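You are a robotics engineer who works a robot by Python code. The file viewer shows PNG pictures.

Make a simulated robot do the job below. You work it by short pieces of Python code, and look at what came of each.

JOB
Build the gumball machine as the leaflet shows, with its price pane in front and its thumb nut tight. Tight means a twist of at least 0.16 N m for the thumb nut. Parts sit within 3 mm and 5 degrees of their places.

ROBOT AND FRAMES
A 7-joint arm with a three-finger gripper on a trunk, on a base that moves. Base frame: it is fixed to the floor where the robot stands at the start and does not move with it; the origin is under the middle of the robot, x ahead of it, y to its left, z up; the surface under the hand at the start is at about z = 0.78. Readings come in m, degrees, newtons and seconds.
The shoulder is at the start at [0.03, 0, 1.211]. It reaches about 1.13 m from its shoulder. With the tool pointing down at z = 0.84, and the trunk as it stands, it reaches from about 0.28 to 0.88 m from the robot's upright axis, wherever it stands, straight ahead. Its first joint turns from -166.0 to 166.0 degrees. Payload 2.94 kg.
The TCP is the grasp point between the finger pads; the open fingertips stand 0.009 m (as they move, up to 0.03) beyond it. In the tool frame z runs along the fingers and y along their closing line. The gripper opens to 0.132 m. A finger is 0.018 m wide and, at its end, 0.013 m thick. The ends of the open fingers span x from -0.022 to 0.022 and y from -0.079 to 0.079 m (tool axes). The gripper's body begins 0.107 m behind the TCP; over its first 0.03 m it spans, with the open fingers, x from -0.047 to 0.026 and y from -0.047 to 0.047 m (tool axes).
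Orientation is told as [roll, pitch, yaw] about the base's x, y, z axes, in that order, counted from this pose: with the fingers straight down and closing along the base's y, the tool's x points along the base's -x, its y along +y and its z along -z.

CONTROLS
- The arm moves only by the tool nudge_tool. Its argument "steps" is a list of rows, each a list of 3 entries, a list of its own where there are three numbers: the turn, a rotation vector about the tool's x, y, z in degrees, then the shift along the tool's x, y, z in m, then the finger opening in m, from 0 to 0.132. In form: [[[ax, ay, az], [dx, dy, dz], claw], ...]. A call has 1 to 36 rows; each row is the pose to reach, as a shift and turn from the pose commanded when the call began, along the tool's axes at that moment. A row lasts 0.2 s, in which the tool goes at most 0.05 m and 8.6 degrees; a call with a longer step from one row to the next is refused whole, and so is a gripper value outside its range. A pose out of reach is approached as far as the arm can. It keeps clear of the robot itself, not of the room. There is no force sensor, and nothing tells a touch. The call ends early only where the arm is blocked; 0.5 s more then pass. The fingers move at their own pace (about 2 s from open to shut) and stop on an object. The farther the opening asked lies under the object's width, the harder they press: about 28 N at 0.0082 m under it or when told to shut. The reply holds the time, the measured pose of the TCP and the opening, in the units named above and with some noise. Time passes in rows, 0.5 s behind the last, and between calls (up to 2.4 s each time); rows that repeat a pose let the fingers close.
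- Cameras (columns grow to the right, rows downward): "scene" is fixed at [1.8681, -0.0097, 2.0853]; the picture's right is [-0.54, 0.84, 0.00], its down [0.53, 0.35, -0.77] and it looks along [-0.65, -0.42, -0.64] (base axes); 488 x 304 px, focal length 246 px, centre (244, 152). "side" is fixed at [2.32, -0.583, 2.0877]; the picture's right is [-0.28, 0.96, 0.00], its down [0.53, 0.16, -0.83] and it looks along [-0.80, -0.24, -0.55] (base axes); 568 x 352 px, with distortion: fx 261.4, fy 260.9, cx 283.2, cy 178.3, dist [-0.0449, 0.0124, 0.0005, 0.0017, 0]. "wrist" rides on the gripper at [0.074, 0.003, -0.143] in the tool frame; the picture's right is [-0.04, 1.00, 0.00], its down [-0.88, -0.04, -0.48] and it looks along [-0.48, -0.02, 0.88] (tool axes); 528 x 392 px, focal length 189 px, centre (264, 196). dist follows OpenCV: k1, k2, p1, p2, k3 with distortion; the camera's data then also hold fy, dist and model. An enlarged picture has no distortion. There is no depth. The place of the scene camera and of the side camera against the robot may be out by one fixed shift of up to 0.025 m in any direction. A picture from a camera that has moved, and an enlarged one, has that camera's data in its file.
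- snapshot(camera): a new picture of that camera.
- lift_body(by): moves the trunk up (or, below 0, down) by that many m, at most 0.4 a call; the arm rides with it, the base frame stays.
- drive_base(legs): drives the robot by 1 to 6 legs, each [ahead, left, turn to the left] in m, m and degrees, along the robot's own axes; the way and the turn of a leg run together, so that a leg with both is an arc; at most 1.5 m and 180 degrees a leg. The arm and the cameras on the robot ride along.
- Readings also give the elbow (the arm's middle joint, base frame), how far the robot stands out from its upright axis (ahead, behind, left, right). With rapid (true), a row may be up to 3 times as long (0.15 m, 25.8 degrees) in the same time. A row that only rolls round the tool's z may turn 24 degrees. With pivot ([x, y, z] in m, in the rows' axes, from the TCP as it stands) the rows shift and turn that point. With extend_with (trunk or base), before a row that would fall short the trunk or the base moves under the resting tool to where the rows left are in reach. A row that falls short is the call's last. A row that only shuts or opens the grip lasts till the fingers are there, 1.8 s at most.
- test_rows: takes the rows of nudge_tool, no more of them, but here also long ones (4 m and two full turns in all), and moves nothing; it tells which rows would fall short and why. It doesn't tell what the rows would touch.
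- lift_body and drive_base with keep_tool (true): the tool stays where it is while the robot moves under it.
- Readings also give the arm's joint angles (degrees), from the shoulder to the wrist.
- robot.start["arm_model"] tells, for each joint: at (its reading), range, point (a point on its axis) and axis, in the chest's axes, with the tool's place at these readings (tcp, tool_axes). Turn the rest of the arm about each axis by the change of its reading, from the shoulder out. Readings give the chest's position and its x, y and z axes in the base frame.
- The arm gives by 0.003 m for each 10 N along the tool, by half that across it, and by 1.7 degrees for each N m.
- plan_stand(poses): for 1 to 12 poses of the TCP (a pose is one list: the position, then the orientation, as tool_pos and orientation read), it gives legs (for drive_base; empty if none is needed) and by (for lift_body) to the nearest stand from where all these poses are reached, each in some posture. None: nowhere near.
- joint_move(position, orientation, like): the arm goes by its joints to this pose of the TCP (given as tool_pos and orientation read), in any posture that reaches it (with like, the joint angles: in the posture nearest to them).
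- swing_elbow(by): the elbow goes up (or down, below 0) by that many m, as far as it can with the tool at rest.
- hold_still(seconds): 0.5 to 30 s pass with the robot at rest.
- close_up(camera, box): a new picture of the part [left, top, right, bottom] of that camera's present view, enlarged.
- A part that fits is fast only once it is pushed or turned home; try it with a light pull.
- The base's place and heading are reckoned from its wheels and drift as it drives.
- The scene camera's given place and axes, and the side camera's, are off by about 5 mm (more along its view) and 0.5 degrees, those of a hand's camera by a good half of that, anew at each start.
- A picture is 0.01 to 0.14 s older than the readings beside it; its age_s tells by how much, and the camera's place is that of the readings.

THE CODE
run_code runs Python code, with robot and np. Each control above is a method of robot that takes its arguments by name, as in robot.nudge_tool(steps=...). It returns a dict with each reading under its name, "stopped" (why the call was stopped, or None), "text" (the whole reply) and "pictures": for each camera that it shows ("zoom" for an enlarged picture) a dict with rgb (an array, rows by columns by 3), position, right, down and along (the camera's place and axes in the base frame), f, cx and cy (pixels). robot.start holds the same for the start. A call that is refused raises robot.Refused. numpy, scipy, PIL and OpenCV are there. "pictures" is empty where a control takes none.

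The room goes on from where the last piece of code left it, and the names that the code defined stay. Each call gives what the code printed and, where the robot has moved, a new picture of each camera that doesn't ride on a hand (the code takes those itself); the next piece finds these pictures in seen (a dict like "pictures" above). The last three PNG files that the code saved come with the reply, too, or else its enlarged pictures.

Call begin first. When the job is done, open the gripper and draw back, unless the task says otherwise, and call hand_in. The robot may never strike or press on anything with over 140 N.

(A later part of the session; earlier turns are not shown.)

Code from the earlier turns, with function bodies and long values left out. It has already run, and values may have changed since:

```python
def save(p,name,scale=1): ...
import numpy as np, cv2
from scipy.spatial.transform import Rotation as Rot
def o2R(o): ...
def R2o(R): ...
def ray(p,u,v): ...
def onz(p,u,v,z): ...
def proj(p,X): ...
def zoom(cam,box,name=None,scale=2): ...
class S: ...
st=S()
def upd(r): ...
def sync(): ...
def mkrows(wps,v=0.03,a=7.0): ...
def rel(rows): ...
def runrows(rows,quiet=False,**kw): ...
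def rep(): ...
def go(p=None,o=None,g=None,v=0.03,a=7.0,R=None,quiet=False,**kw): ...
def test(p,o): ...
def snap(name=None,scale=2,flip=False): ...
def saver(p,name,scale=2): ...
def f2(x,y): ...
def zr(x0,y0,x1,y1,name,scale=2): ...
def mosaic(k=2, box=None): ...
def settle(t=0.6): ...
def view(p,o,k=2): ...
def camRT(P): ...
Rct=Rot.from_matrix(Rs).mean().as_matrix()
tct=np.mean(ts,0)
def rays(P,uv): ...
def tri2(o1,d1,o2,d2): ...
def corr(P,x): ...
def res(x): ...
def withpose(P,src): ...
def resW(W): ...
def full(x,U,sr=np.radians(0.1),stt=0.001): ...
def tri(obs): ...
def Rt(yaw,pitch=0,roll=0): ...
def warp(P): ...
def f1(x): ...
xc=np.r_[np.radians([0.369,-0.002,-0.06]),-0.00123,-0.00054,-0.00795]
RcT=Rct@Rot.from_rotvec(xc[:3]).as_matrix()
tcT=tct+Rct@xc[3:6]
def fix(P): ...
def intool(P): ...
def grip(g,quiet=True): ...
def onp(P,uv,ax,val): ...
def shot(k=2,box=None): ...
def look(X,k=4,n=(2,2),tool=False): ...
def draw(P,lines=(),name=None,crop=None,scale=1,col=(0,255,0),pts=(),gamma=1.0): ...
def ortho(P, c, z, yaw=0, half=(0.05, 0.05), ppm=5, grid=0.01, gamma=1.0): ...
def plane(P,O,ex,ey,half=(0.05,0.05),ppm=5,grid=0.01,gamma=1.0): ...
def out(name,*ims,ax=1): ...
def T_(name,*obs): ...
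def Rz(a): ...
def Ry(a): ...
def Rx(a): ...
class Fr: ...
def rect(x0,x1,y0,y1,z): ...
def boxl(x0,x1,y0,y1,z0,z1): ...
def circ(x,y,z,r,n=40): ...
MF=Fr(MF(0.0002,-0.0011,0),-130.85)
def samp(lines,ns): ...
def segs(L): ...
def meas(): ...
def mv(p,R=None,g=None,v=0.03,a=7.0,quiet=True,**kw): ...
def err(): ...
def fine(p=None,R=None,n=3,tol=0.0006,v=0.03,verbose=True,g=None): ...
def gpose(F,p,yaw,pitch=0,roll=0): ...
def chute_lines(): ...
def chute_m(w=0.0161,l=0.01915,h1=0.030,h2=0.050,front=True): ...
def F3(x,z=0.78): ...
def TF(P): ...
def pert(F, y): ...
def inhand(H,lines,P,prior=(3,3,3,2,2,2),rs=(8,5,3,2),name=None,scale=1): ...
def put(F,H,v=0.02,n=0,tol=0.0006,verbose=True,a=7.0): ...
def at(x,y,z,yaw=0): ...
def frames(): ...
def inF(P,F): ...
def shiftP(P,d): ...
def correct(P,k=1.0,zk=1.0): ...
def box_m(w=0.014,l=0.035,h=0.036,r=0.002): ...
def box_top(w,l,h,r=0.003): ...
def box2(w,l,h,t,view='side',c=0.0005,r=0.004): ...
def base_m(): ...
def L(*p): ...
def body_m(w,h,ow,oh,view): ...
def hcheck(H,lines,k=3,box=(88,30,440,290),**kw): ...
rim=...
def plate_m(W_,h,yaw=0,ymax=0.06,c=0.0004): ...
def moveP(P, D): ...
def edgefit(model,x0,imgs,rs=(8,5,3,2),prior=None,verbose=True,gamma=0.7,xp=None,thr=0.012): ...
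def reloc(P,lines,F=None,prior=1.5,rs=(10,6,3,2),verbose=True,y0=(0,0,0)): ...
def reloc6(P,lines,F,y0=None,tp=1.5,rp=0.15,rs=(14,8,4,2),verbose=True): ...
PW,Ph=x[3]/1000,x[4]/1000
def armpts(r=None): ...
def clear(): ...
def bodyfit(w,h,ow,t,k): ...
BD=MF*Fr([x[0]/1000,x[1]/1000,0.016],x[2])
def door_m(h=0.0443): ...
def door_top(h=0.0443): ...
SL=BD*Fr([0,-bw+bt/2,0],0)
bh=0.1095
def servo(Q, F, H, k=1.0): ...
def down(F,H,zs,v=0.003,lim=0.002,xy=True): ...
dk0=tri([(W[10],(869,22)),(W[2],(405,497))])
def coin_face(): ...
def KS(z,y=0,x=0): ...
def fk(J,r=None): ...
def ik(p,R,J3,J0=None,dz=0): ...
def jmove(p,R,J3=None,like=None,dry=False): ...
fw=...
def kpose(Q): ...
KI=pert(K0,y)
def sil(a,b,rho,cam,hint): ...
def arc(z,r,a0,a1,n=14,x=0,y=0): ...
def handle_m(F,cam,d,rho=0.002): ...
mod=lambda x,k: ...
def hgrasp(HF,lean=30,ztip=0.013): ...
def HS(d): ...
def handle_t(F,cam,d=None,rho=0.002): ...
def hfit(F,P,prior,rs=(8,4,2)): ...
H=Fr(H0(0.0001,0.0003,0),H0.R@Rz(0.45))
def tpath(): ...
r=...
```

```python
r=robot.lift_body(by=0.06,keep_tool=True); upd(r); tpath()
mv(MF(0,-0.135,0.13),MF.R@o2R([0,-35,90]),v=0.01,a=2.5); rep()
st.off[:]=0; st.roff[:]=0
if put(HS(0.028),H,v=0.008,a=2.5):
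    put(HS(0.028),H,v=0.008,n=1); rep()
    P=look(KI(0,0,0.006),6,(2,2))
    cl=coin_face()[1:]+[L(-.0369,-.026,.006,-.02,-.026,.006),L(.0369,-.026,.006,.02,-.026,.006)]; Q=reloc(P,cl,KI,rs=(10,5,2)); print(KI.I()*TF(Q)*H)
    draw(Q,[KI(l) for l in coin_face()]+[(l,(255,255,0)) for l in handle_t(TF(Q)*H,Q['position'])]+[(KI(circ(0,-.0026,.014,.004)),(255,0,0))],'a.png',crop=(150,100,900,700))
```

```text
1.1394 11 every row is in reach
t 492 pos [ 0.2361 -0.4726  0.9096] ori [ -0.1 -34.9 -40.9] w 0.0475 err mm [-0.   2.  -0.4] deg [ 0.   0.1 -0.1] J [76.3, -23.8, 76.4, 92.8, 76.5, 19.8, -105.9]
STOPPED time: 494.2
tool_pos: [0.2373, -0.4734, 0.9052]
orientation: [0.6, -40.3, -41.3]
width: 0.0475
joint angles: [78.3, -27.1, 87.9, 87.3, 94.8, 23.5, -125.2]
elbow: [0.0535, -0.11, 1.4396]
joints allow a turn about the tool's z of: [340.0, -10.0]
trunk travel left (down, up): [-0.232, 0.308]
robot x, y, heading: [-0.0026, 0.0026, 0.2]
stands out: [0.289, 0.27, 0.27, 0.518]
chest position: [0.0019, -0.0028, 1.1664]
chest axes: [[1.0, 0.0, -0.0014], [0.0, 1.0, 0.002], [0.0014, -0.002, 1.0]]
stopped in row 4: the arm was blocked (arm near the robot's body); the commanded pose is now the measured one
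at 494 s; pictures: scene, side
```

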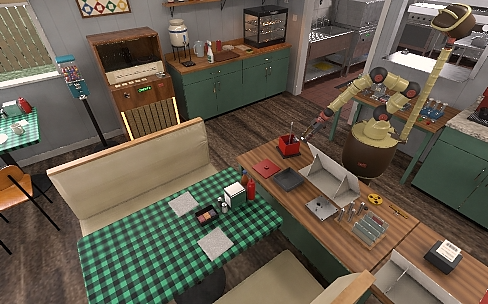

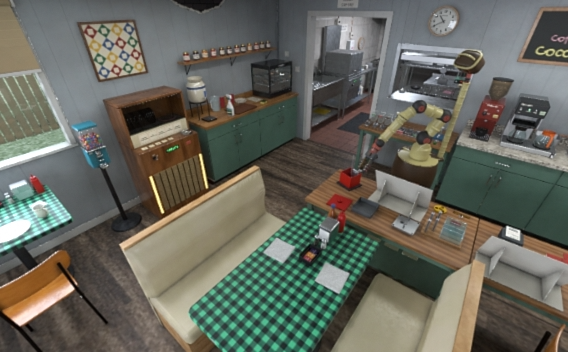

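```python
mv(MF(0,-0.16,0.17),MF.R@o2R([0,-10,90]),v=0.01,a=3); rep()
r=robot.lift_body(by=-0.15,keep_tool=True); upd(r)
r=robot.drive_base(legs=[[0,0,-45]],keep_tool=True); upd(r); print(r['text']); rep()
st.cp=st.pos.copy(); st.cR=st.R.copy(); st.tp=st.cp.copy(); st.tR=st.cR.copy(); st.off[:]=0; st.roff[:]=0
settle()
P=look(MF(0,-0.06,0.06),4,(2,2))
mm=[MF.inv(l) for l in [KI(l) for l in coin_face()[1:4]]+[SL(l) for l in fw[:2]+fw[6:]]]+plate_m(PW,0.016,ymax=-0.05,c=0.0009)+[rim[0]]
draw(P,[MF(l) for l in mm],'a.png',crop=(200,100,860,700),gamma=0.7)
```

```text
t 497 pos [ 0.2175 -0.4586  0.9504] ori [ -0.3 -10.1 -40.8] w 0.0475 err mm [ 0.3 -0.3  0.4] deg [-0.3  0.1 -0. ] J [70.4, 16.6, 13.0, 120.9, 13.3, 20.9, -41.6]
time: 506.7
tool_pos: [0.2083, -0.463, 0.9508]
orientation: [0.0, -10.1, -42.0]
width: 0.0475
joint angles: [23.6, 2.2, 9.2, 119.3, 7.2, 40.5, -32.7]
elbow: [0.052, -0.1102, 1.4558]
trunk travel left (down, up): [-0.084, 0.456]
robot x, y, heading: [-0.0027, 0.0027, -46.3]
stands out: [0.505, 0.286, 0.272, 0.27]
chest position: [0.0025, -0.0018, 1.0191]
chest axes: [[0.6941, -0.7199, -0.0031], [0.7199, 0.6941, 0.0002], [0.002, -0.0024, 1.0]]
t 507 pos [ 0.2083 -0.463   0.9508] ori [ -0.  -10.1 -42. ] w 0.0475 err mm [-8.9 -4.7  0.8] deg [-0.1 -0.1 -1.1] J [23.6, 2.2, 9.2, 119.3, 7.2, 40.5, -32.7]
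at 507 s; pictures: scene, side, a.png
```

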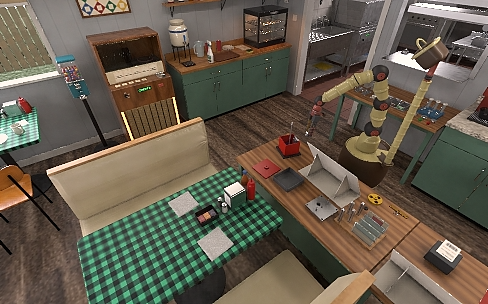

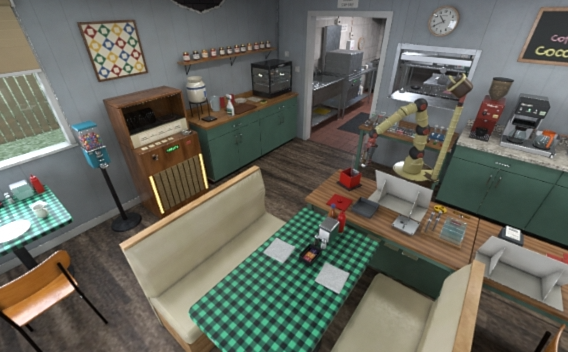

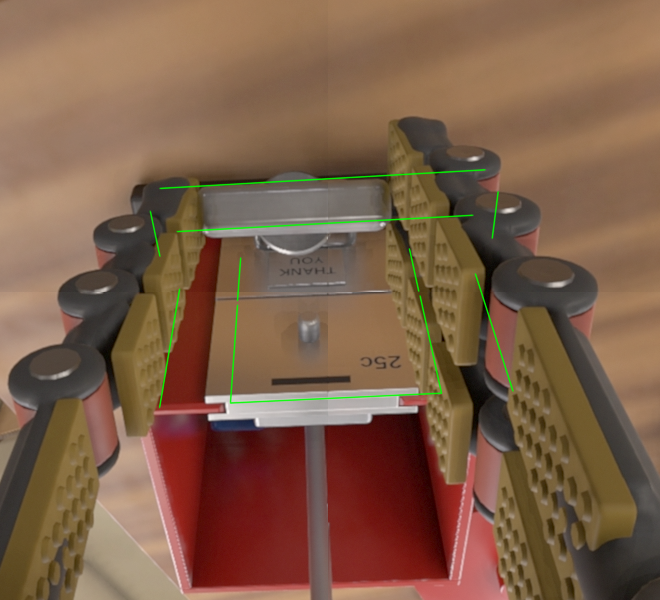

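```python
WD=Fr([0,0,0],0)
def upd(r):
    st.r=r; st.pos=WD(np.array(r['tool_pos'])); st.R=WD.R@o2R(r['orientation']); st.w=r['width']
def fix(P):
    Rc,tc=camRT(P); Rc=WD.R@Rc; tc=WD(tc); p,R=P['tool']
    Rm=Rot.from_matrix([Rc,R@Rct]).mean(weights=[2,1]).as_matrix(); t=(tc+p+R@tct)/2
    Q=dict(P); Q['right'],Q['down'],Q['along']=Rm.T; Q['position']=t
    Q=corr(Q,xc); Rc,tc=camRT(Q); Q['TR']=Rc@RcT.T; Q['Tp']=tc-Q['TR']@tcT
    return Q
def applyD(D):
    global WD
    WD=D*WD; st.cp=D(st.cp); st.cR=D.R@st.cR; st.tp=D(st.tp); st.tR=D.R@st.tR; upd(st.r)
def Dof(y): return Fr([y[1]/1000,y[2]/1000,y[3]/1000],y[0])
def refit(P,lines,y0,rs=(20,10,5,2),prior=(2,1.5,1.5,1)):
    y=edgefit(lambda y,k:[Dof(y).I()(l) for l in lines],y0,[P],rs=rs,prior=prior,xp=np.zeros(4)); return y
mv(MF(0,-0.13,0.19),MF.R@o2R([0,-35,90]),v=0.01,a=3); settle(); rep()
P=look(MF(0,-0.06,0.06),4,(2,2))
ml=[MF(l) for l in mm]
y=refit(P,ml,[-0.75,0,0,0]); Q=moveP(P,Dof(y))
draw(Q,ml,'a.png',crop=(200,100,860,700),gamma=0.7)
```

```text
t 511 pos [ 0.2382 -0.4779  0.9685] ori [  0.1 -35.  -40.9] w 0.0475 err mm [-1.7 -0.  -1.5] deg [ 0.1 -0.1  0. ] J [28.2, -9.5, 20.3, 124.0, 52.6, 23.5, -78.4]
fit [-0.99 -0.19  0.43  0.52] med px 0.71 inl 0.43 n 237
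at 511 s; pictures: scene, side, a.png
```

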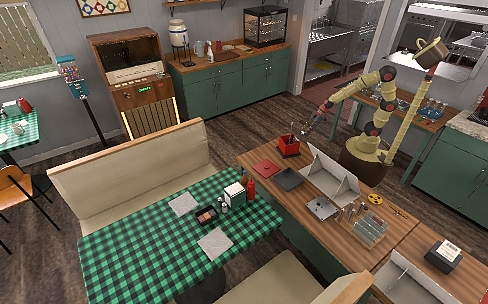

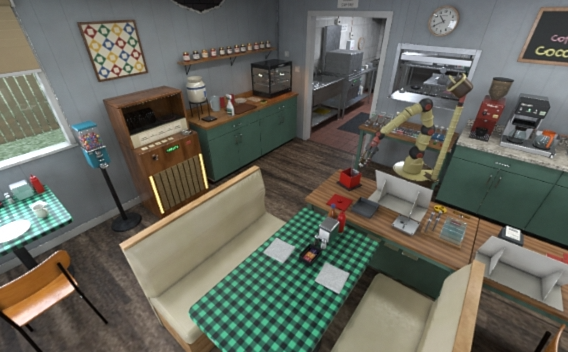

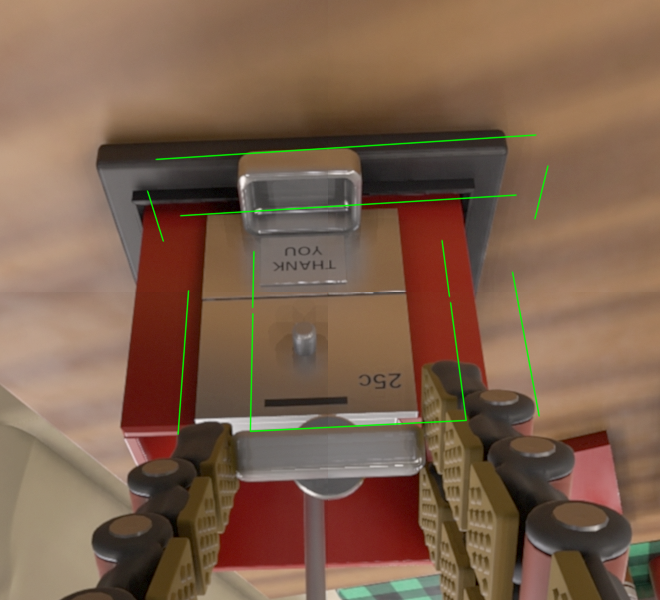

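```python
y=refit(P,ml,[0.8,0,0,0],rs=(12,6,3,2)); Q=moveP(P,Dof(y))
draw(Q,ml,'a.png',crop=(250,200,760,560),gamma=0.7,scale=1.3)
if st.q>0.6: applyD(Dof(y)); print(WD)
```

```text
fit [ 0.85 -0.04 -0.5  -1.18] med px 0.67 inl 0.68 n 240
Fr([-0.  -0.5 -1.2] mm, rpy [0.   0.   0.85])
at 511 s; pictures: a.png
```

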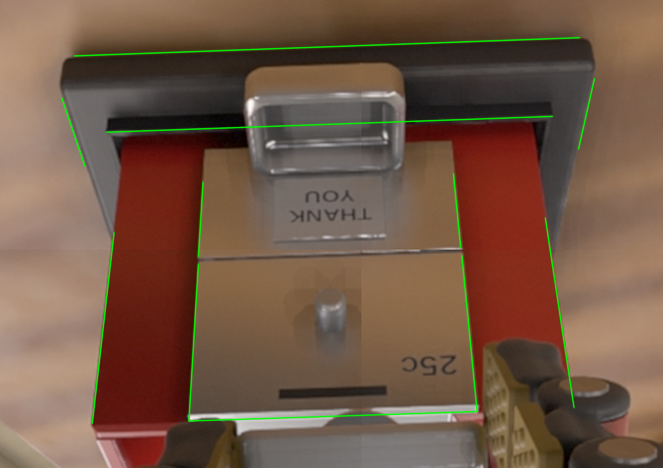

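```python
WD=Fr([0,-0.0005,0],0.85); upd(st.r); st.cp=st.pos.copy(); st.cR=st.R.copy()
tpath()
if put(HS(0.028),H,v=0.008,a=2.5):
    put(HS(0.028),H,v=0.008,n=1); rep()
    P=look(KI(0,0,0.006),6,(2,2))
    cl=[L(s*.0369,-.026,.006,s*.0369,.0264,.006) for s in (-1,1)]+[L(-.03,.0264,.006,.03,.0264,.006),L(-.0369,-.0263,.006,.0369,-.0263,.006)]+coin_face()[4:]; Q=reloc(P,cl,KI,rs=(10,5,2)); print(KI.I()*TF(Q)*H)
    draw(Q,[KI(l) for l in cl]+[(l,(255,255,0)) for l in handle_t(TF(Q)*H,Q['position'])]+[(KI(circ(0,-.0026,.014,.004)),(255,0,0))],'a.png',crop=(150,100,900,700))
```

```text
1.0191 7 every row is in reach
  e [ 1.5 -0.9  1.3] [-0.2   0.1   0.07]
  e [ 0.   0.3 -0.2] [-0.09  0.15  0.03]
t 515 pos [ 0.2371 -0.4762  0.8902] ori [  0.1 -59.8 -40.9] w 0.0475 err mm [ 1.5 -1.2  1.8] deg [-0.4  0.2  0. ] J [37.5, -33.1, 71.6, 109.6, 115.8, 40.0, -146.5]
fit [ 0.17 -0.11  0.74] med px 0.67 inl 0.64 n 204
Fr([-0.3 -2.1 34. ] mm, rpy [-0.05  0.03  0.17])
at 515 s; pictures: scene, side, a.png
```

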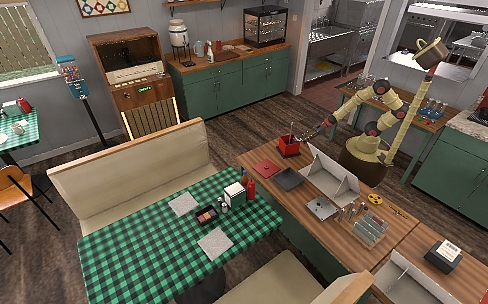

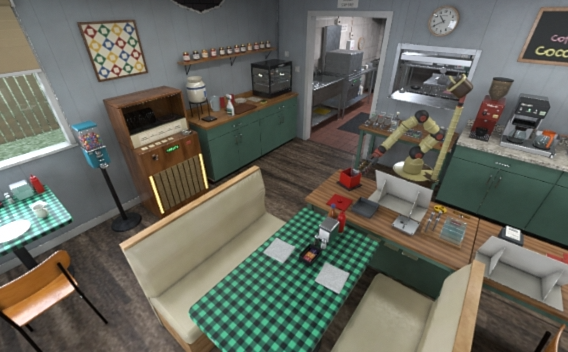

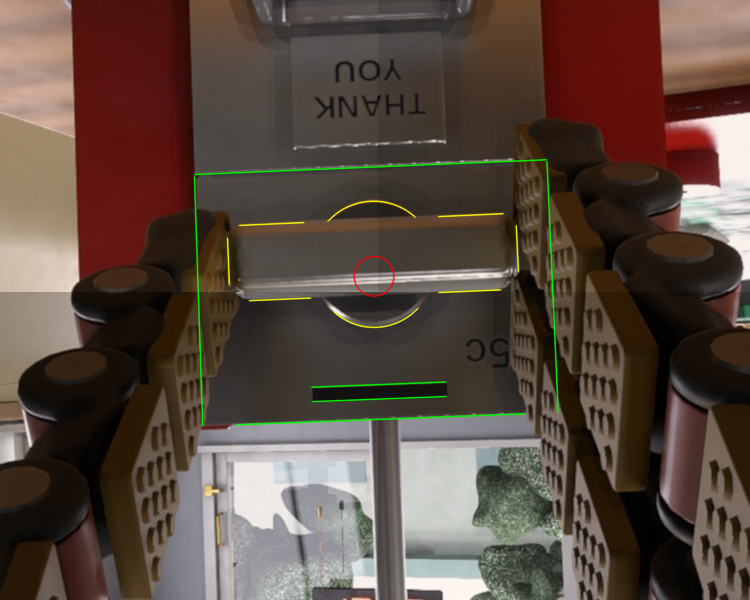

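```python
put(KI*Fr([0,0.020,0.034],0),H,v=0.008)
P=look(KI(0,-0.003,0.006),6,(1,1)); cl2=[L(s*.0369,-.026,.006,s*.0369,-0.005,.006) for s in (-1,1)]+[L(-.0369,-.0263,.006,.0369,-.0263,.006)]+[L(s*.0369,-.06,.006,s*.0369,-0.028,.006) for s in (-1,1)]
Q=reloc(P,cl2,KI,rs=(10,5,2))
out('a.png',plane(Q,KI(0,-.0026,.014),KI.R[:,0],KI.R[:,1],(0.012,0.012),22,0.002,gamma=0.7),draw(Q,[KI(l) for l in cl2]+[(KI(circ(0,-.0026,.014,.004)),(255,0,0))]))
print(KI.inv(Q['position']))
```

```text
fit [ 1.27 -1.15 -0.73] med px 0.27 inl 0.93 n 120
[-0.0013  0.0424  0.2421]
at 516 s; pictures: scene, side, a.png
```

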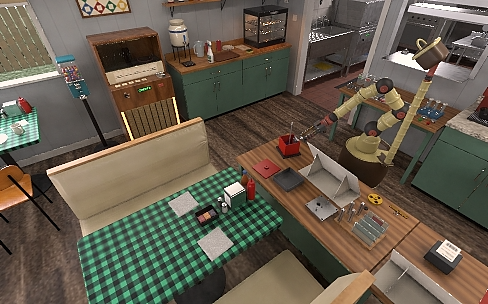

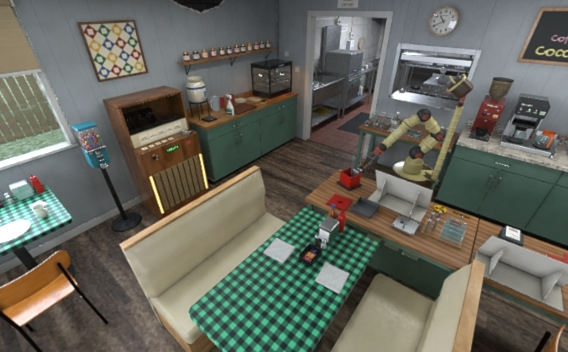

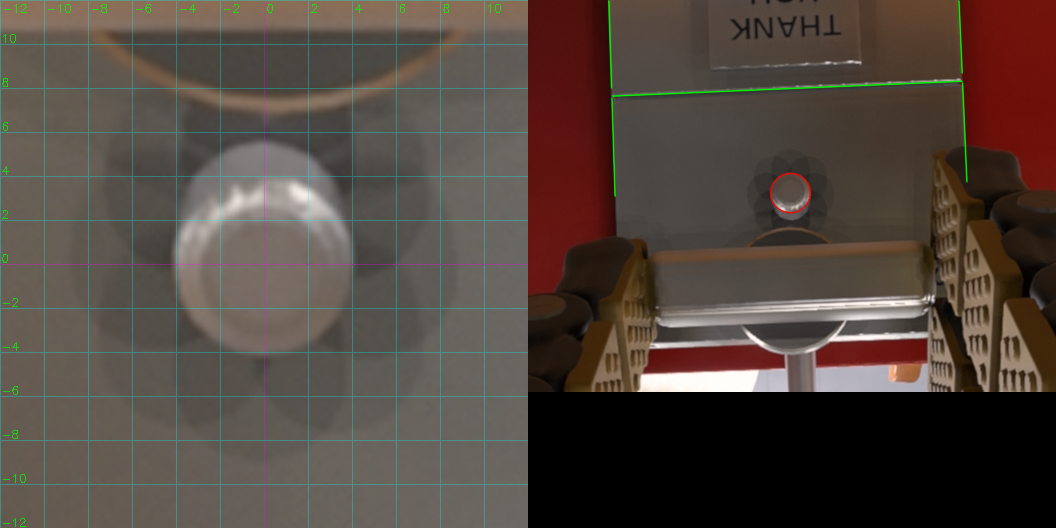

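```python
cl3=[L(s*.0369,-.06,.006,s*.0369,-0.034,.006) for s in (-1,1)]+[L(-.02,-.0263,.006,.02,-.0263,.006)]+coin_face()[4:]
def hstate(show=None):
    P=look(KI(0,-0.012,0.006),6,(1,1)); Q=reloc(P,cl3,KI,rs=(8,4,2),verbose=False); k=HS(0).I()*TF(Q)*H; print('inl %.2f'%st.q,k,'reloc',((Q['Tp']-P['Tp'])@KI.R*1000).round(1))
    return Q,k
servo(Q,KI,H,0.7)
put(HS(0.020),H,v=0.005); Q,k=hstate(); servo(Q,KI,H,0.6)
put(HS(0.014),H,v=0.003); Q,k=hstate()
for i in range(3):
    if np.abs(k.p[:2]).max()<0.0004: break
    servo(Q,KI,H,0.5); put(HS(0.0135),H,v=0.003); Q,k=hstate()
u,v=proj(seen['scene'],SL(0,-0.01,0.09)); z=zoom('scene',[u-20,v-12,u+20,v+12])
out('a.png',draw(Q,[KI(l) for l in cl3]+[(l,(255,255,0)) for l in handle_t(TF(Q)*H,Q['position'])]),draw(z,scale=2.5,crop=(150,70,350,230)))
```

```text
inl 0.97 Fr([ 0.5 -0.9 19.2] mm, rpy [-0.01 -0.06 -0.09]) reloc [ 0.5 -0.  -0.9]
inl 0.98 Fr([-0.4 -0.3 13.5] mm, rpy [-0.11 -0.11 -0.03]) reloc [ 0.1 -0.  -1.5]
at 518 s; pictures: scene, side, a.png
```

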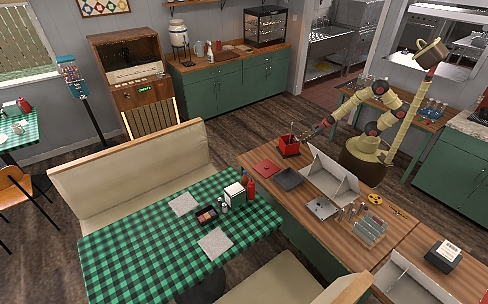

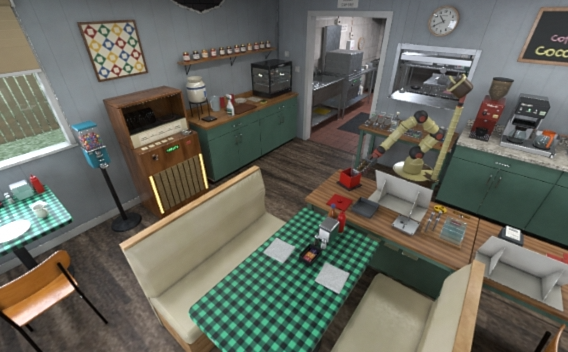

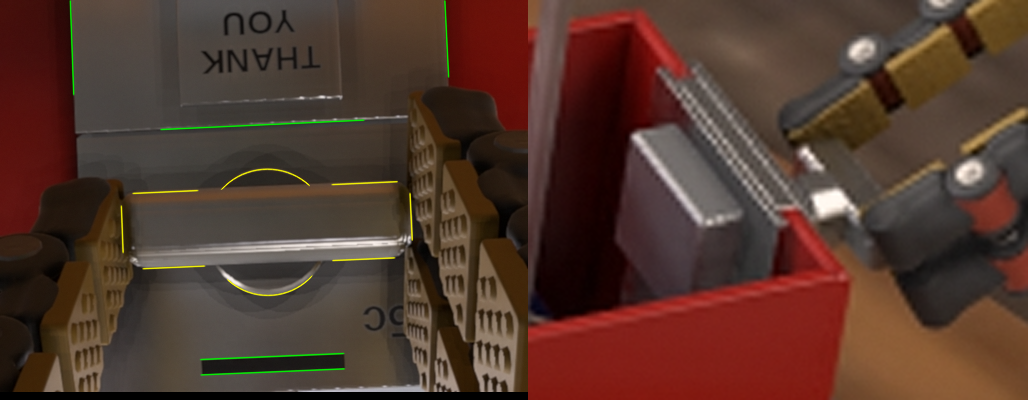

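```python
def szoom(X,cam='scene',hw=20):
    u,v=proj(seen[cam],X); return zoom(cam,[u-hw,v-hw*0.6,u+hw,v+hw*0.6])
def shift_of(A,B,box):
    x0,y0,x1,y1=box; g=lambda P:cv2.cvtColor(P['rgb'],cv2.COLOR_RGB2GRAY)[y0:y1,x0:x1].astype(np.float32)
    Wm=np.eye(2,3,dtype=np.float32)
    try: cv2.findTransformECC(g(A),g(B),Wm,cv2.MOTION_TRANSLATION,(3,50,1e-5),None,3)
    except cv2.error: return np.array([99,99.])
    return Wm[:,2]/0.8   # about mm
Z0=szoom(SL(0,-0.01,0.09))
servo(Q,KI,H,0.4)
for d in (0.009,0.006,0.003,0.0,-0.0015):
    put(HS(d),H,v=0.0015); Q,k=hstate(); Z=szoom(SL(0,-0.01,0.09)); s=shift_of(Z0,Z,(100,60,190,220)); print(' d',d,'lag mm %.1f'%((k.p[2]-d)*1000),'body shift',s.round(2))
    if k.p[2]-d>0.0025 or np.abs(s).max()>1.2: break
    st.off=st.off-0.4*(KI.R@(k.p*[1,1,0]))
out('a.png',draw(Q,[KI(l) for l in cl3]+[(l,(255,255,0)) for l in handle_t(TF(Q)*H,Q['position'])]),draw(Z,scale=1.5))
```

```text
inl 0.93 Fr([-0.3  0.7  8.7] mm, rpy [-0.03 -0.1  -0.09]) reloc [ 1.3  0.8 -1.1]
 d 0.009 lag mm -0.3 body shift [-0.03 -0.  ]
inl 0.93 Fr([0.3 0.5 5.8] mm, rpy [-0.04 -0.16 -0.1 ]) reloc [ 0.1  0.3 -1.8]
 d 0.006 lag mm -0.2 body shift [-0.01  0.02]
inl 0.86 Fr([0.  0.6 3.4] mm, rpy [-0.17 -0.16 -0.1 ]) reloc [ 0.5  0.2 -0.9]
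 d 0.003 lag mm 0.4 body shift [-0.07 -0.  ]
inl 0.83 Fr([-0.3  0.3 -0.7] mm, rpy [-0.03 -0.1  -0.07]) reloc [ 0.3  0.6 -1.3]
 d 0.0 lag mm -0.7 body shift [-0.03  0.03]
inl 0.89 Fr([-0.5  0.1 -1.8] mm, rpy [-0.03 -0.09 -0.06]) reloc [ 1.1 -0.2 -1.2]
 d -0.0015 lag mm -0.3 body shift [-0.    0.03]
at 523 s; pictures: scene, side, a.png
```

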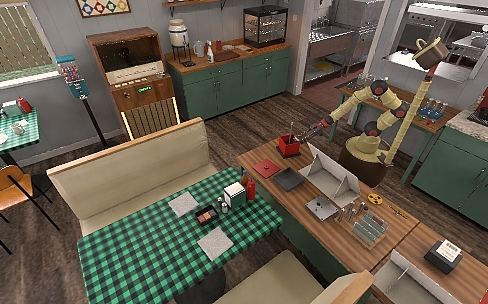

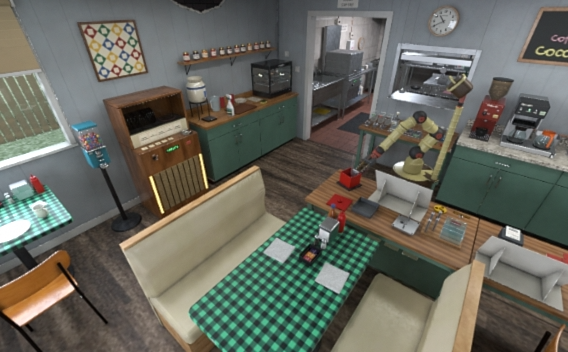

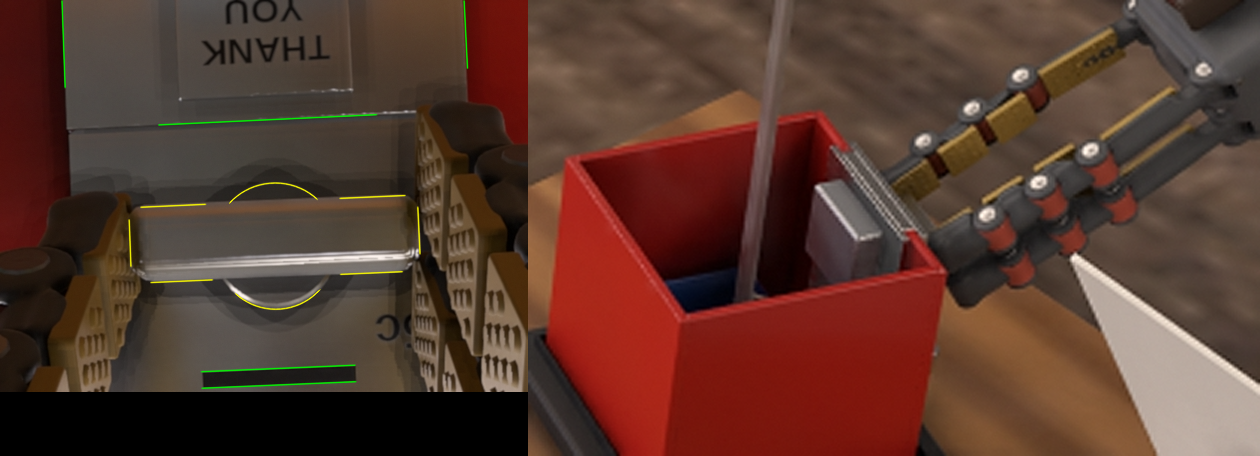

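```python
for d in (-0.003,-0.0042,-0.0054,-0.0066):
    put(HS(d),H,v=0.0015); Q,k=hstate(); Z=szoom(SL(0,-0.01,0.09)); s=shift_of(Z0,Z,(100,60,190,220)); s2=shift_of(Z0,Z,(200,100,240,160)); print(' d',d,'lag mm %.1f'%((k.p[2]-d)*1000),'body shift',s.round(2),'plate',s2.round(2))
    if k.p[2]-d>0.0015 or np.abs(s).max()>0.5: break
Z=szoom(SL(0,-0.01,0.09),'side',24)
out('a.png',draw(Q,[KI(l) for l in cl3]+[(l,(255,255,0)) for l in handle_t(TF(Q)*H,Q['position'])]),draw(Z,scale=1.3))
```

```text
inl 0.83 Fr([-0.3 -0.3 -2.6] mm, rpy [ 0.08 -0.22 -0.04]) reloc [ 1.1 -0.3 -1.4]
 d -0.003 lag mm 0.4 body shift [-0.09  0.04] plate [-0.57  0.67]
inl 0.85 Fr([-0.1 -0.1 -2.1] mm, rpy [ 0.15 -0.28 -0.04]) reloc [ 1.1 -0.2 -1. ]
 d -0.0042 lag mm 2.1 body shift [-0.02  0.03] plate [-0.44  0.7 ]
at 524 s; pictures: scene, side, a.png
```

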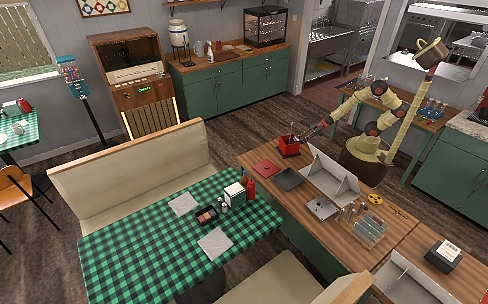

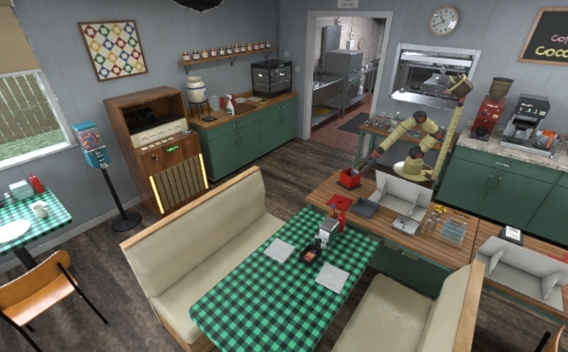

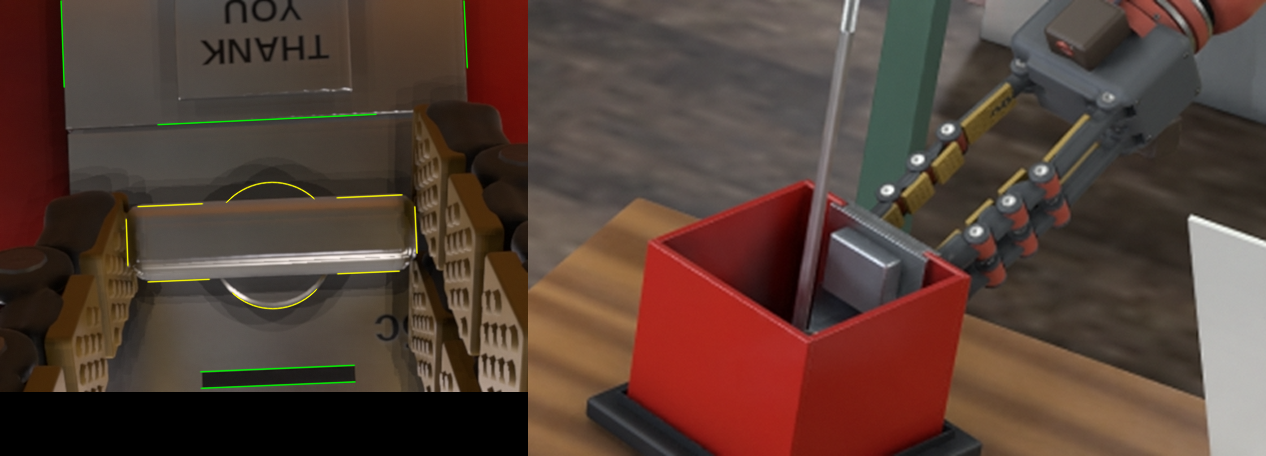

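```python
for d in (-0.0056,-0.002,-0.0005,0.001):
    put(HS(d),H,v=0.0015); Q,k=hstate(); Z=szoom(SL(0,-0.01,0.09)); s=shift_of(Z0,Z,(100,60,190,220)); s2=shift_of(Z0,Z,(200,100,240,160)); print(' d',d,'lag mm %.1f'%((k.p[2]-d)*1000),'body shift',s.round(2),'plate',s2.round(2))
    if np.abs(s).max()>0.8 and d>-0.004: break
```

```text
inl 0.85 Fr([-0.1 -0.1 -2. ] mm, rpy [ 0.07 -0.25 -0.07]) reloc [ 1.1 -0.2 -1. ]
 d -0.0056 lag mm 3.6 body shift [-0.08  0.  ] plate [-0.54  0.68]
inl 0.88 Fr([-0.1 -0.1 -2. ] mm, rpy [ 0.11 -0.16 -0.07]) reloc [ 1.  -0.2 -0.9]
 d -0.002 lag mm 0.0 body shift [-0.07 -0.01] plate [-0.51  0.67]
inl 0.86 Fr([ 0.1 -0.1 -1.8] mm, rpy [ 0.18 -0.05 -0.11]) reloc [ 1.   0.1 -1.2]
 d -0.0005 lag mm -1.3 body shift [-0.    0.01] plate [-0.25  0.58]
inl 0.53 Fr([ 0.8 -0.1 -1.6] mm, rpy [ 0.19 -0.17 -0.07]) reloc [ 0.1 -0.8 -2.4]
 d 0.001 lag mm -2.6 body shift [0.18 0.11] plate [ 0.75 -1.56]
at 526 s; pictures: scene, side, 875_zoom.png, 877_zoom.png, 878_zoom.png
```

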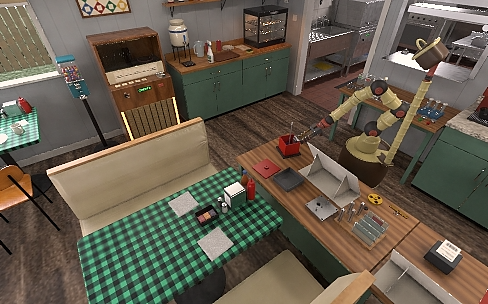

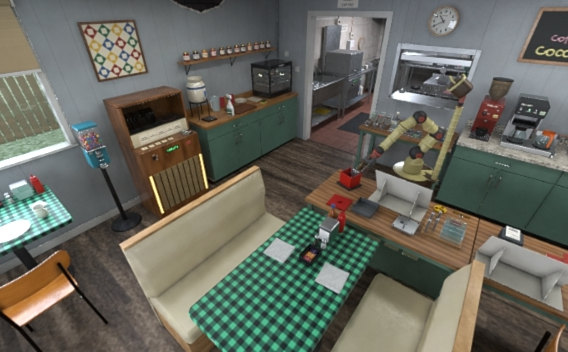

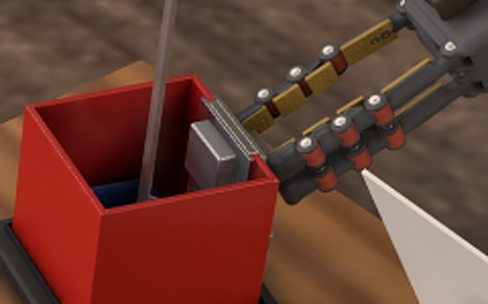

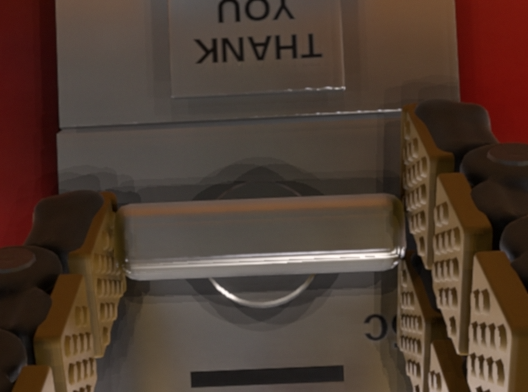

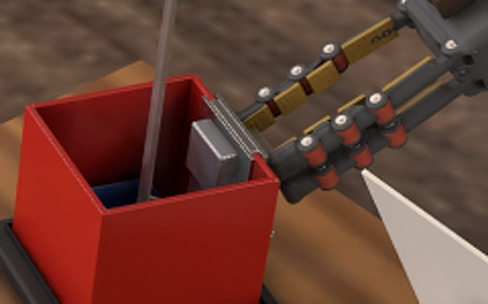

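```python
put(HS(-0.002),H,v=0.0015); grip(0.066)
mv(st.tp-st.tR[:,2]*0.035,v=0.006)
P=look(KI(0,-0.012,0.006),6,(1,1)); Q=reloc(P,cl3,KI,rs=(8,4,2)); a1=draw(Q,[KI(l) for l in cl3]+[(l,(255,255,0)) for l in handle_t(HS(0),Q['position'])],gamma=0.7)
mv(MF(0,-0.15,0.19),MF.R@o2R([0,-10,90]),v=0.01,a=3); mv(MF(0,-0.09,0.21),MF.R@o2R([0,5,90]),v=0.012,a=3,g=0.10); settle(); rep()
P=look(KI(0,0,0.006),6,(1,1)); Q=reloc(P,[L(-.03,.0264,s*.006,.03,.0264,s*.006) for s in (-1,1)]+[L(s*.0369,.0264,.006,s*.0369,-.06,.006) for s in (-1,1)],KI,rs=(8,4,2))
out('a.png',a1,draw(Q,[KI(l) for l in coin_face()]+[(HS(0)(l),(255,255,0)) for l in boxl(-.024,.024,-.006,.006,.0094,.0228)],gamma=0.7))
```

```text
fit [ 1.16 -0.82  0.12] med px 0.33 inl 0.98 n 115
t 536 pos [ 0.2692 -0.5028  0.9885] ori [  0.    5.  -40.9] w 0.1001 err mm [ 1.  -0.   0.4] deg [-0.2  0.2 -0.1] J [16.8, 17.6, 1.5, 101.1, -1.9, 64.2, -20.2]
fit [0.81 0.   0.64] med px 0.46 inl 0.76 n 116
at 536 s; pictures: scene, side, a.png
```

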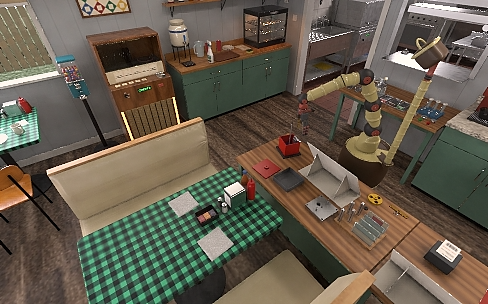

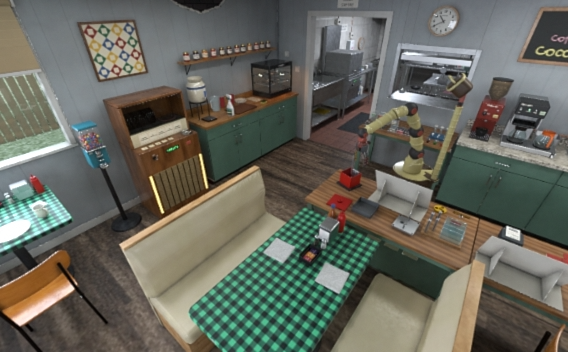

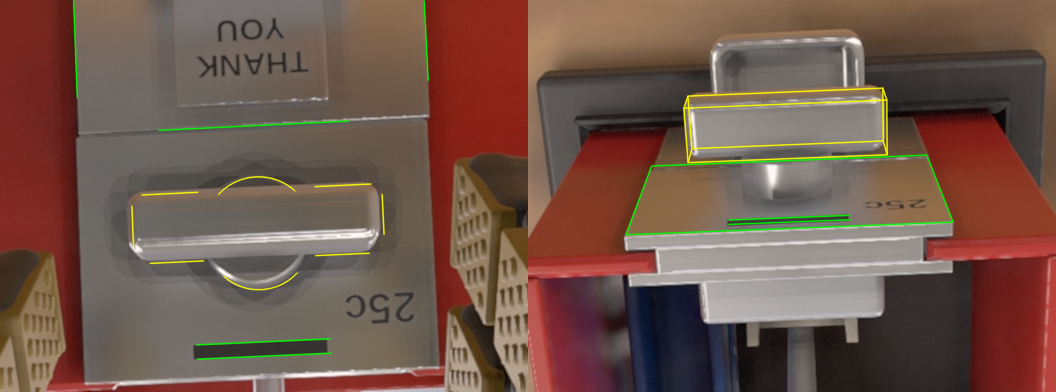

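```python
mv(MF(0,-0.15,0.19),MF.R@o2R([0,-20,90]),v=0.015,a=4,g=0.132)
r=robot.lift_body(by=0.06,keep_tool=True); upd(r)
r=robot.drive_base(legs=[[0,0,30]],keep_tool=True); upd(r); print(r['robot x, y, heading']); rep()
settle(); st.cp=st.pos.copy(); st.cR=st.R.copy(); st.tp=st.cp.copy(); st.tR=st.cR.copy(); st.off[:]=0; st.roff[:]=0
P=look(MF(0,-0.06,0.06),4,(2,2))
best=None
for a0 in (-1,-0.6,-0.2,0.2):
    y=refit(P,ml,[a0,0,0,0],rs=(8,4,2))
    if best is None or st.q>best[0]: best=(st.q,y)
Q=moveP(P,Dof(best[1])); draw(Q,ml,'a.png',crop=(250,150,800,600),gamma=0.7)
```

```text
[-0.0023, 0.0006, -15.3]
t 544 pos [ 0.2315 -0.4609  0.9695] ori [  0.4 -20.  -40.2] w 0.1319 err mm [8.6 2.6 1.4] deg [ 0.1 -0.1  0.9] J [57.5, 3.0, 12.8, 123.4, 25.4, 25.9, -53.4]
fit [-0.79 -0.51  0.6  -0.57] med px 0.67 inl 0.71 n 213
fit [-0.8  -0.3   0.58 -0.6 ] med px 0.62 inl 0.78 n 213
fit [-0.3   0.23  0.73  0.03] med px 0.58 inl 0.55 n 216
fit [ 0.21 -0.72  1.7  -0.34] med px 0.94 inl 0.36 n 216
at 545 s; pictures: scene, side, a.png
```

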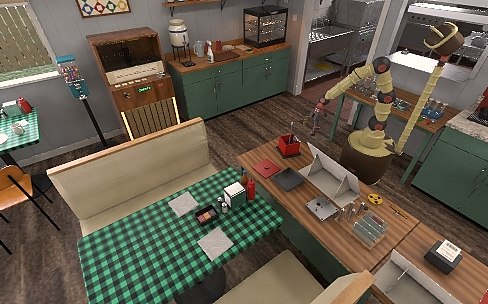

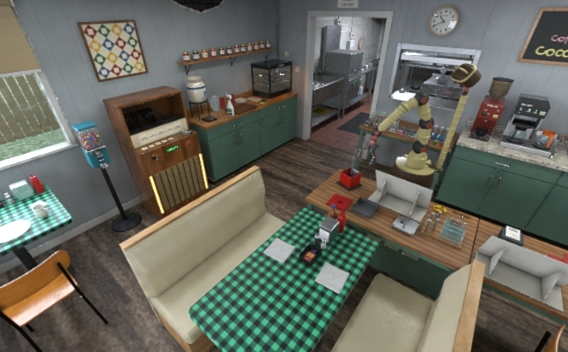

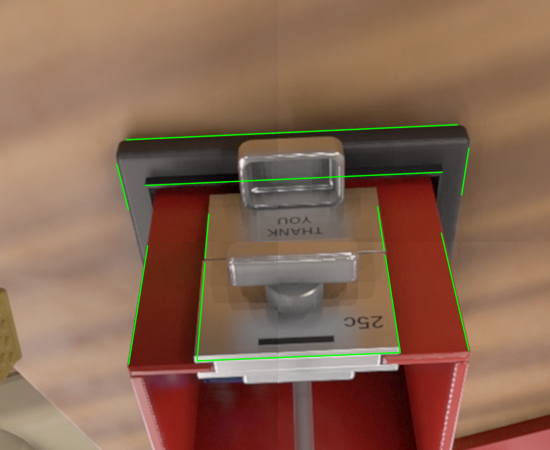

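```python
y=best[1].copy(); y[3]=0; applyD(Dof(y)); print(WD)
mv(MF(0,-0.12,0.36),MF.R@o2R([0,-20,90]),v=0.025,a=4); mv(MF(0,-0.04,0.35),MF.R@o2R([0,-40,90]),v=0.015,a=3); settle(); rep()
RA=look(MF(0,0,0.28),6,(1,1)); RAw=shot(4,[200,0,330,196])
mv(MF(0.04,-0.04,0.37),MF.R@o2R([0,-30,135]),v=0.015,a=4); mv(MF(0.04,0,0.35),MF.R@o2R([0,-30,180]),v=0.015,a=4); settle(); rep()
RB_=look(MF(0,0,0.28),6,(1,1)); RBw=shot(4,[200,0,330,196])
rod=[L(0,0,0.13,0,0,0.294)]
out('a.png',draw(RA,[MF(l) for l in rod],crop=(164,60,364,340),scale=2.6),draw(RB_,[MF(l) for l in rod],crop=(164,60,364,340),scale=2.6))
out('b.png',draw(RAw,[MF(l) for l in rod]+ml),draw(RBw,[MF(l) for l in rod]+[BD(l) for l in boxl(-.063,.063,-.063,.063,0,bh)[1:2]]))
```

```text
Fr([-0.3  0.1  0. ] mm, rpy [0.   0.   0.05])
t 550 pos [ 0.3085 -0.5344  1.1309] ori [ -0.1 -40.  -41. ] w 0.1319 err mm [0.5 2.4 0.9] deg [-0.1  0.1 -0.2] J [55.0, -1.4, 9.0, 114.5, 41.8, 28.0, -61.5]
t 556 pos [ 0.3137 -0.5918  1.1301] ori [  0.4 -29.9  48.6] w 0.1319 err mm [1.6 1.4 0.1] deg [ 0.2  0.3 -0.3] J [58.8, 35.4, 1.0, 66.5, 24.6, 94.0, -125.0]
at 556 s; pictures: scene, side, a.png, b.png
```

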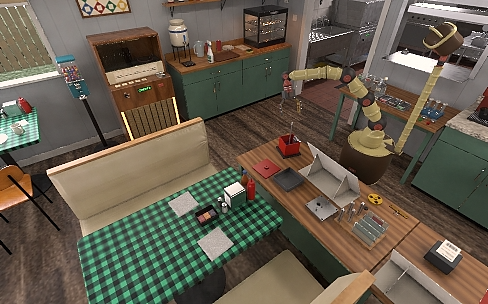

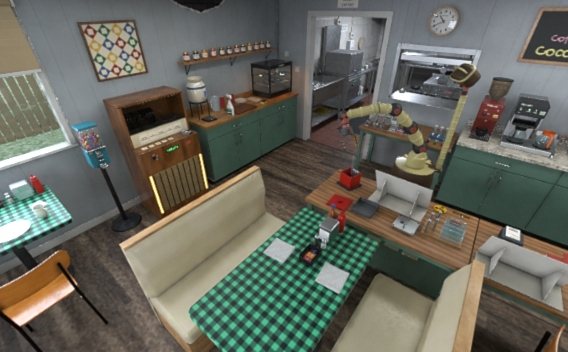

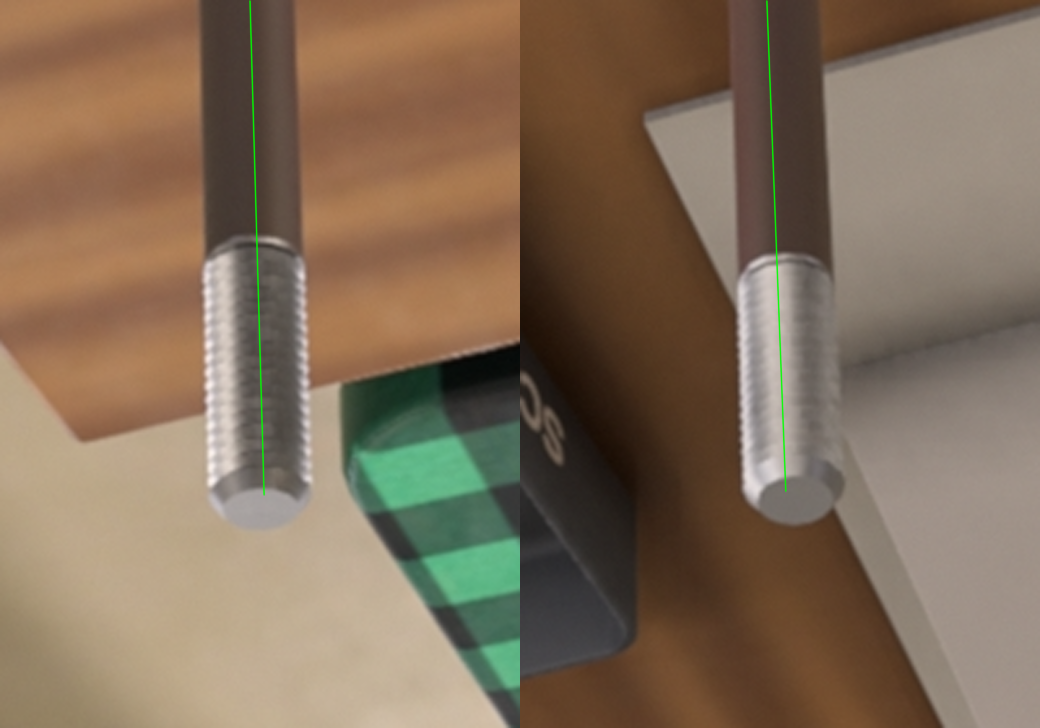

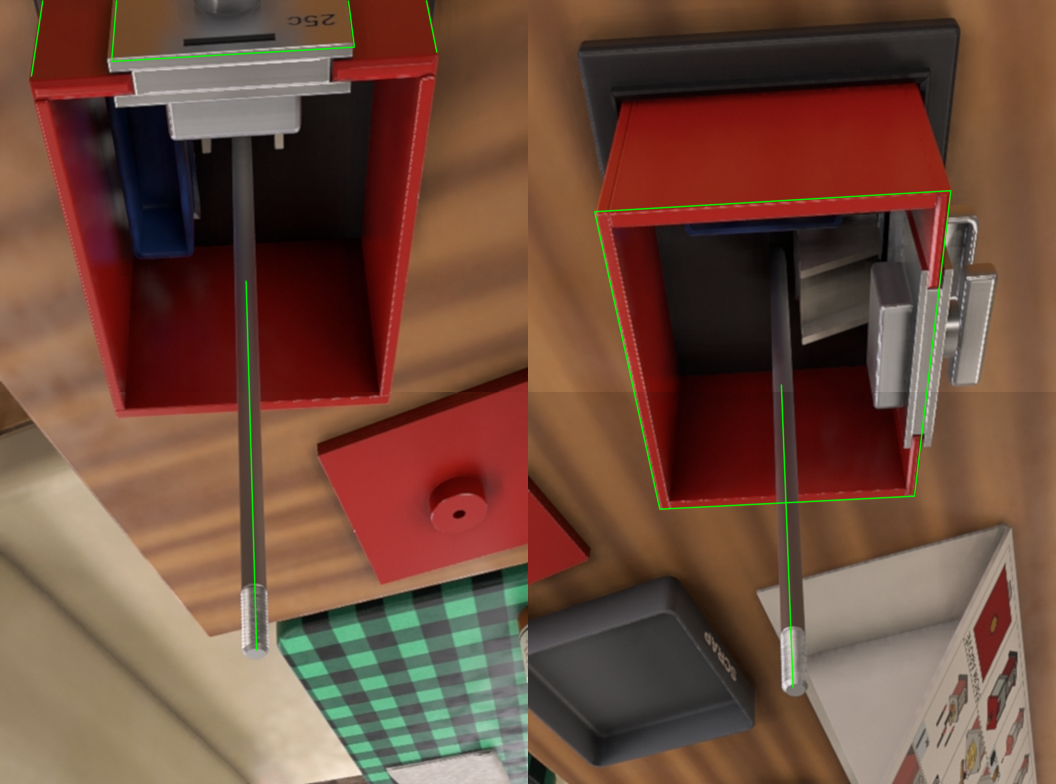

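```python
tip,e=tri([(RA,(164+260/2.6,60+509/2.6)),(RB_,(164+278/2.6,60+500/2.6))]); print(MF.inv(tip),e); RZ=MF.inv(tip)[2]
mv(MF(0.04,0,0.40),MF.R@o2R([0,0,180]),v=0.02,a=5)
r=robot.lift_body(by=0.14,keep_tool=True); upd(r); print(r['chest position'])
mv([0.55,-0.40,1.18],[0,0,55],v=0.035); mv([0.73,-0.21,1.15],[0,0,65],v=0.035); mv([0.745,-0.18,0.99],[0,0,65],v=0.03); clear()
mv([0.745,-0.175,0.93],[0,-25,65],v=0.015,a=4); settle(); rep(); clear()
E3=look(dk0[0],3,(2,1)); draw(E3,name='a.png')
```

```text
[ 0.0005 -0.0008  0.2955] [1.1, 1.1]
[0.0042, -0.0048, 1.2208]
arm axis clearance: rod 0.574 leaflet 0.208 elbow [ 0.395 -0.09   1.465] wrist [ 0.745 -0.174  1.259] chest z 1.2212
t 570 pos [ 0.7455 -0.1749  0.9283] ori [  0.  -24.9  65. ] w 0.1319 err mm [ 0.5  0.1 -1.7] deg [-0.1  0.   0. ] J [6.7, 48.7, 16.2, 69.1, 33.6, 49.5, -110.0]
arm axis clearance: rod 0.462 leaflet 0.167 elbow [ 0.397 -0.153  1.432] wrist [ 0.698 -0.275  1.174] chest z 1.2282
at 571 s; pictures: scene, side, a.png
```

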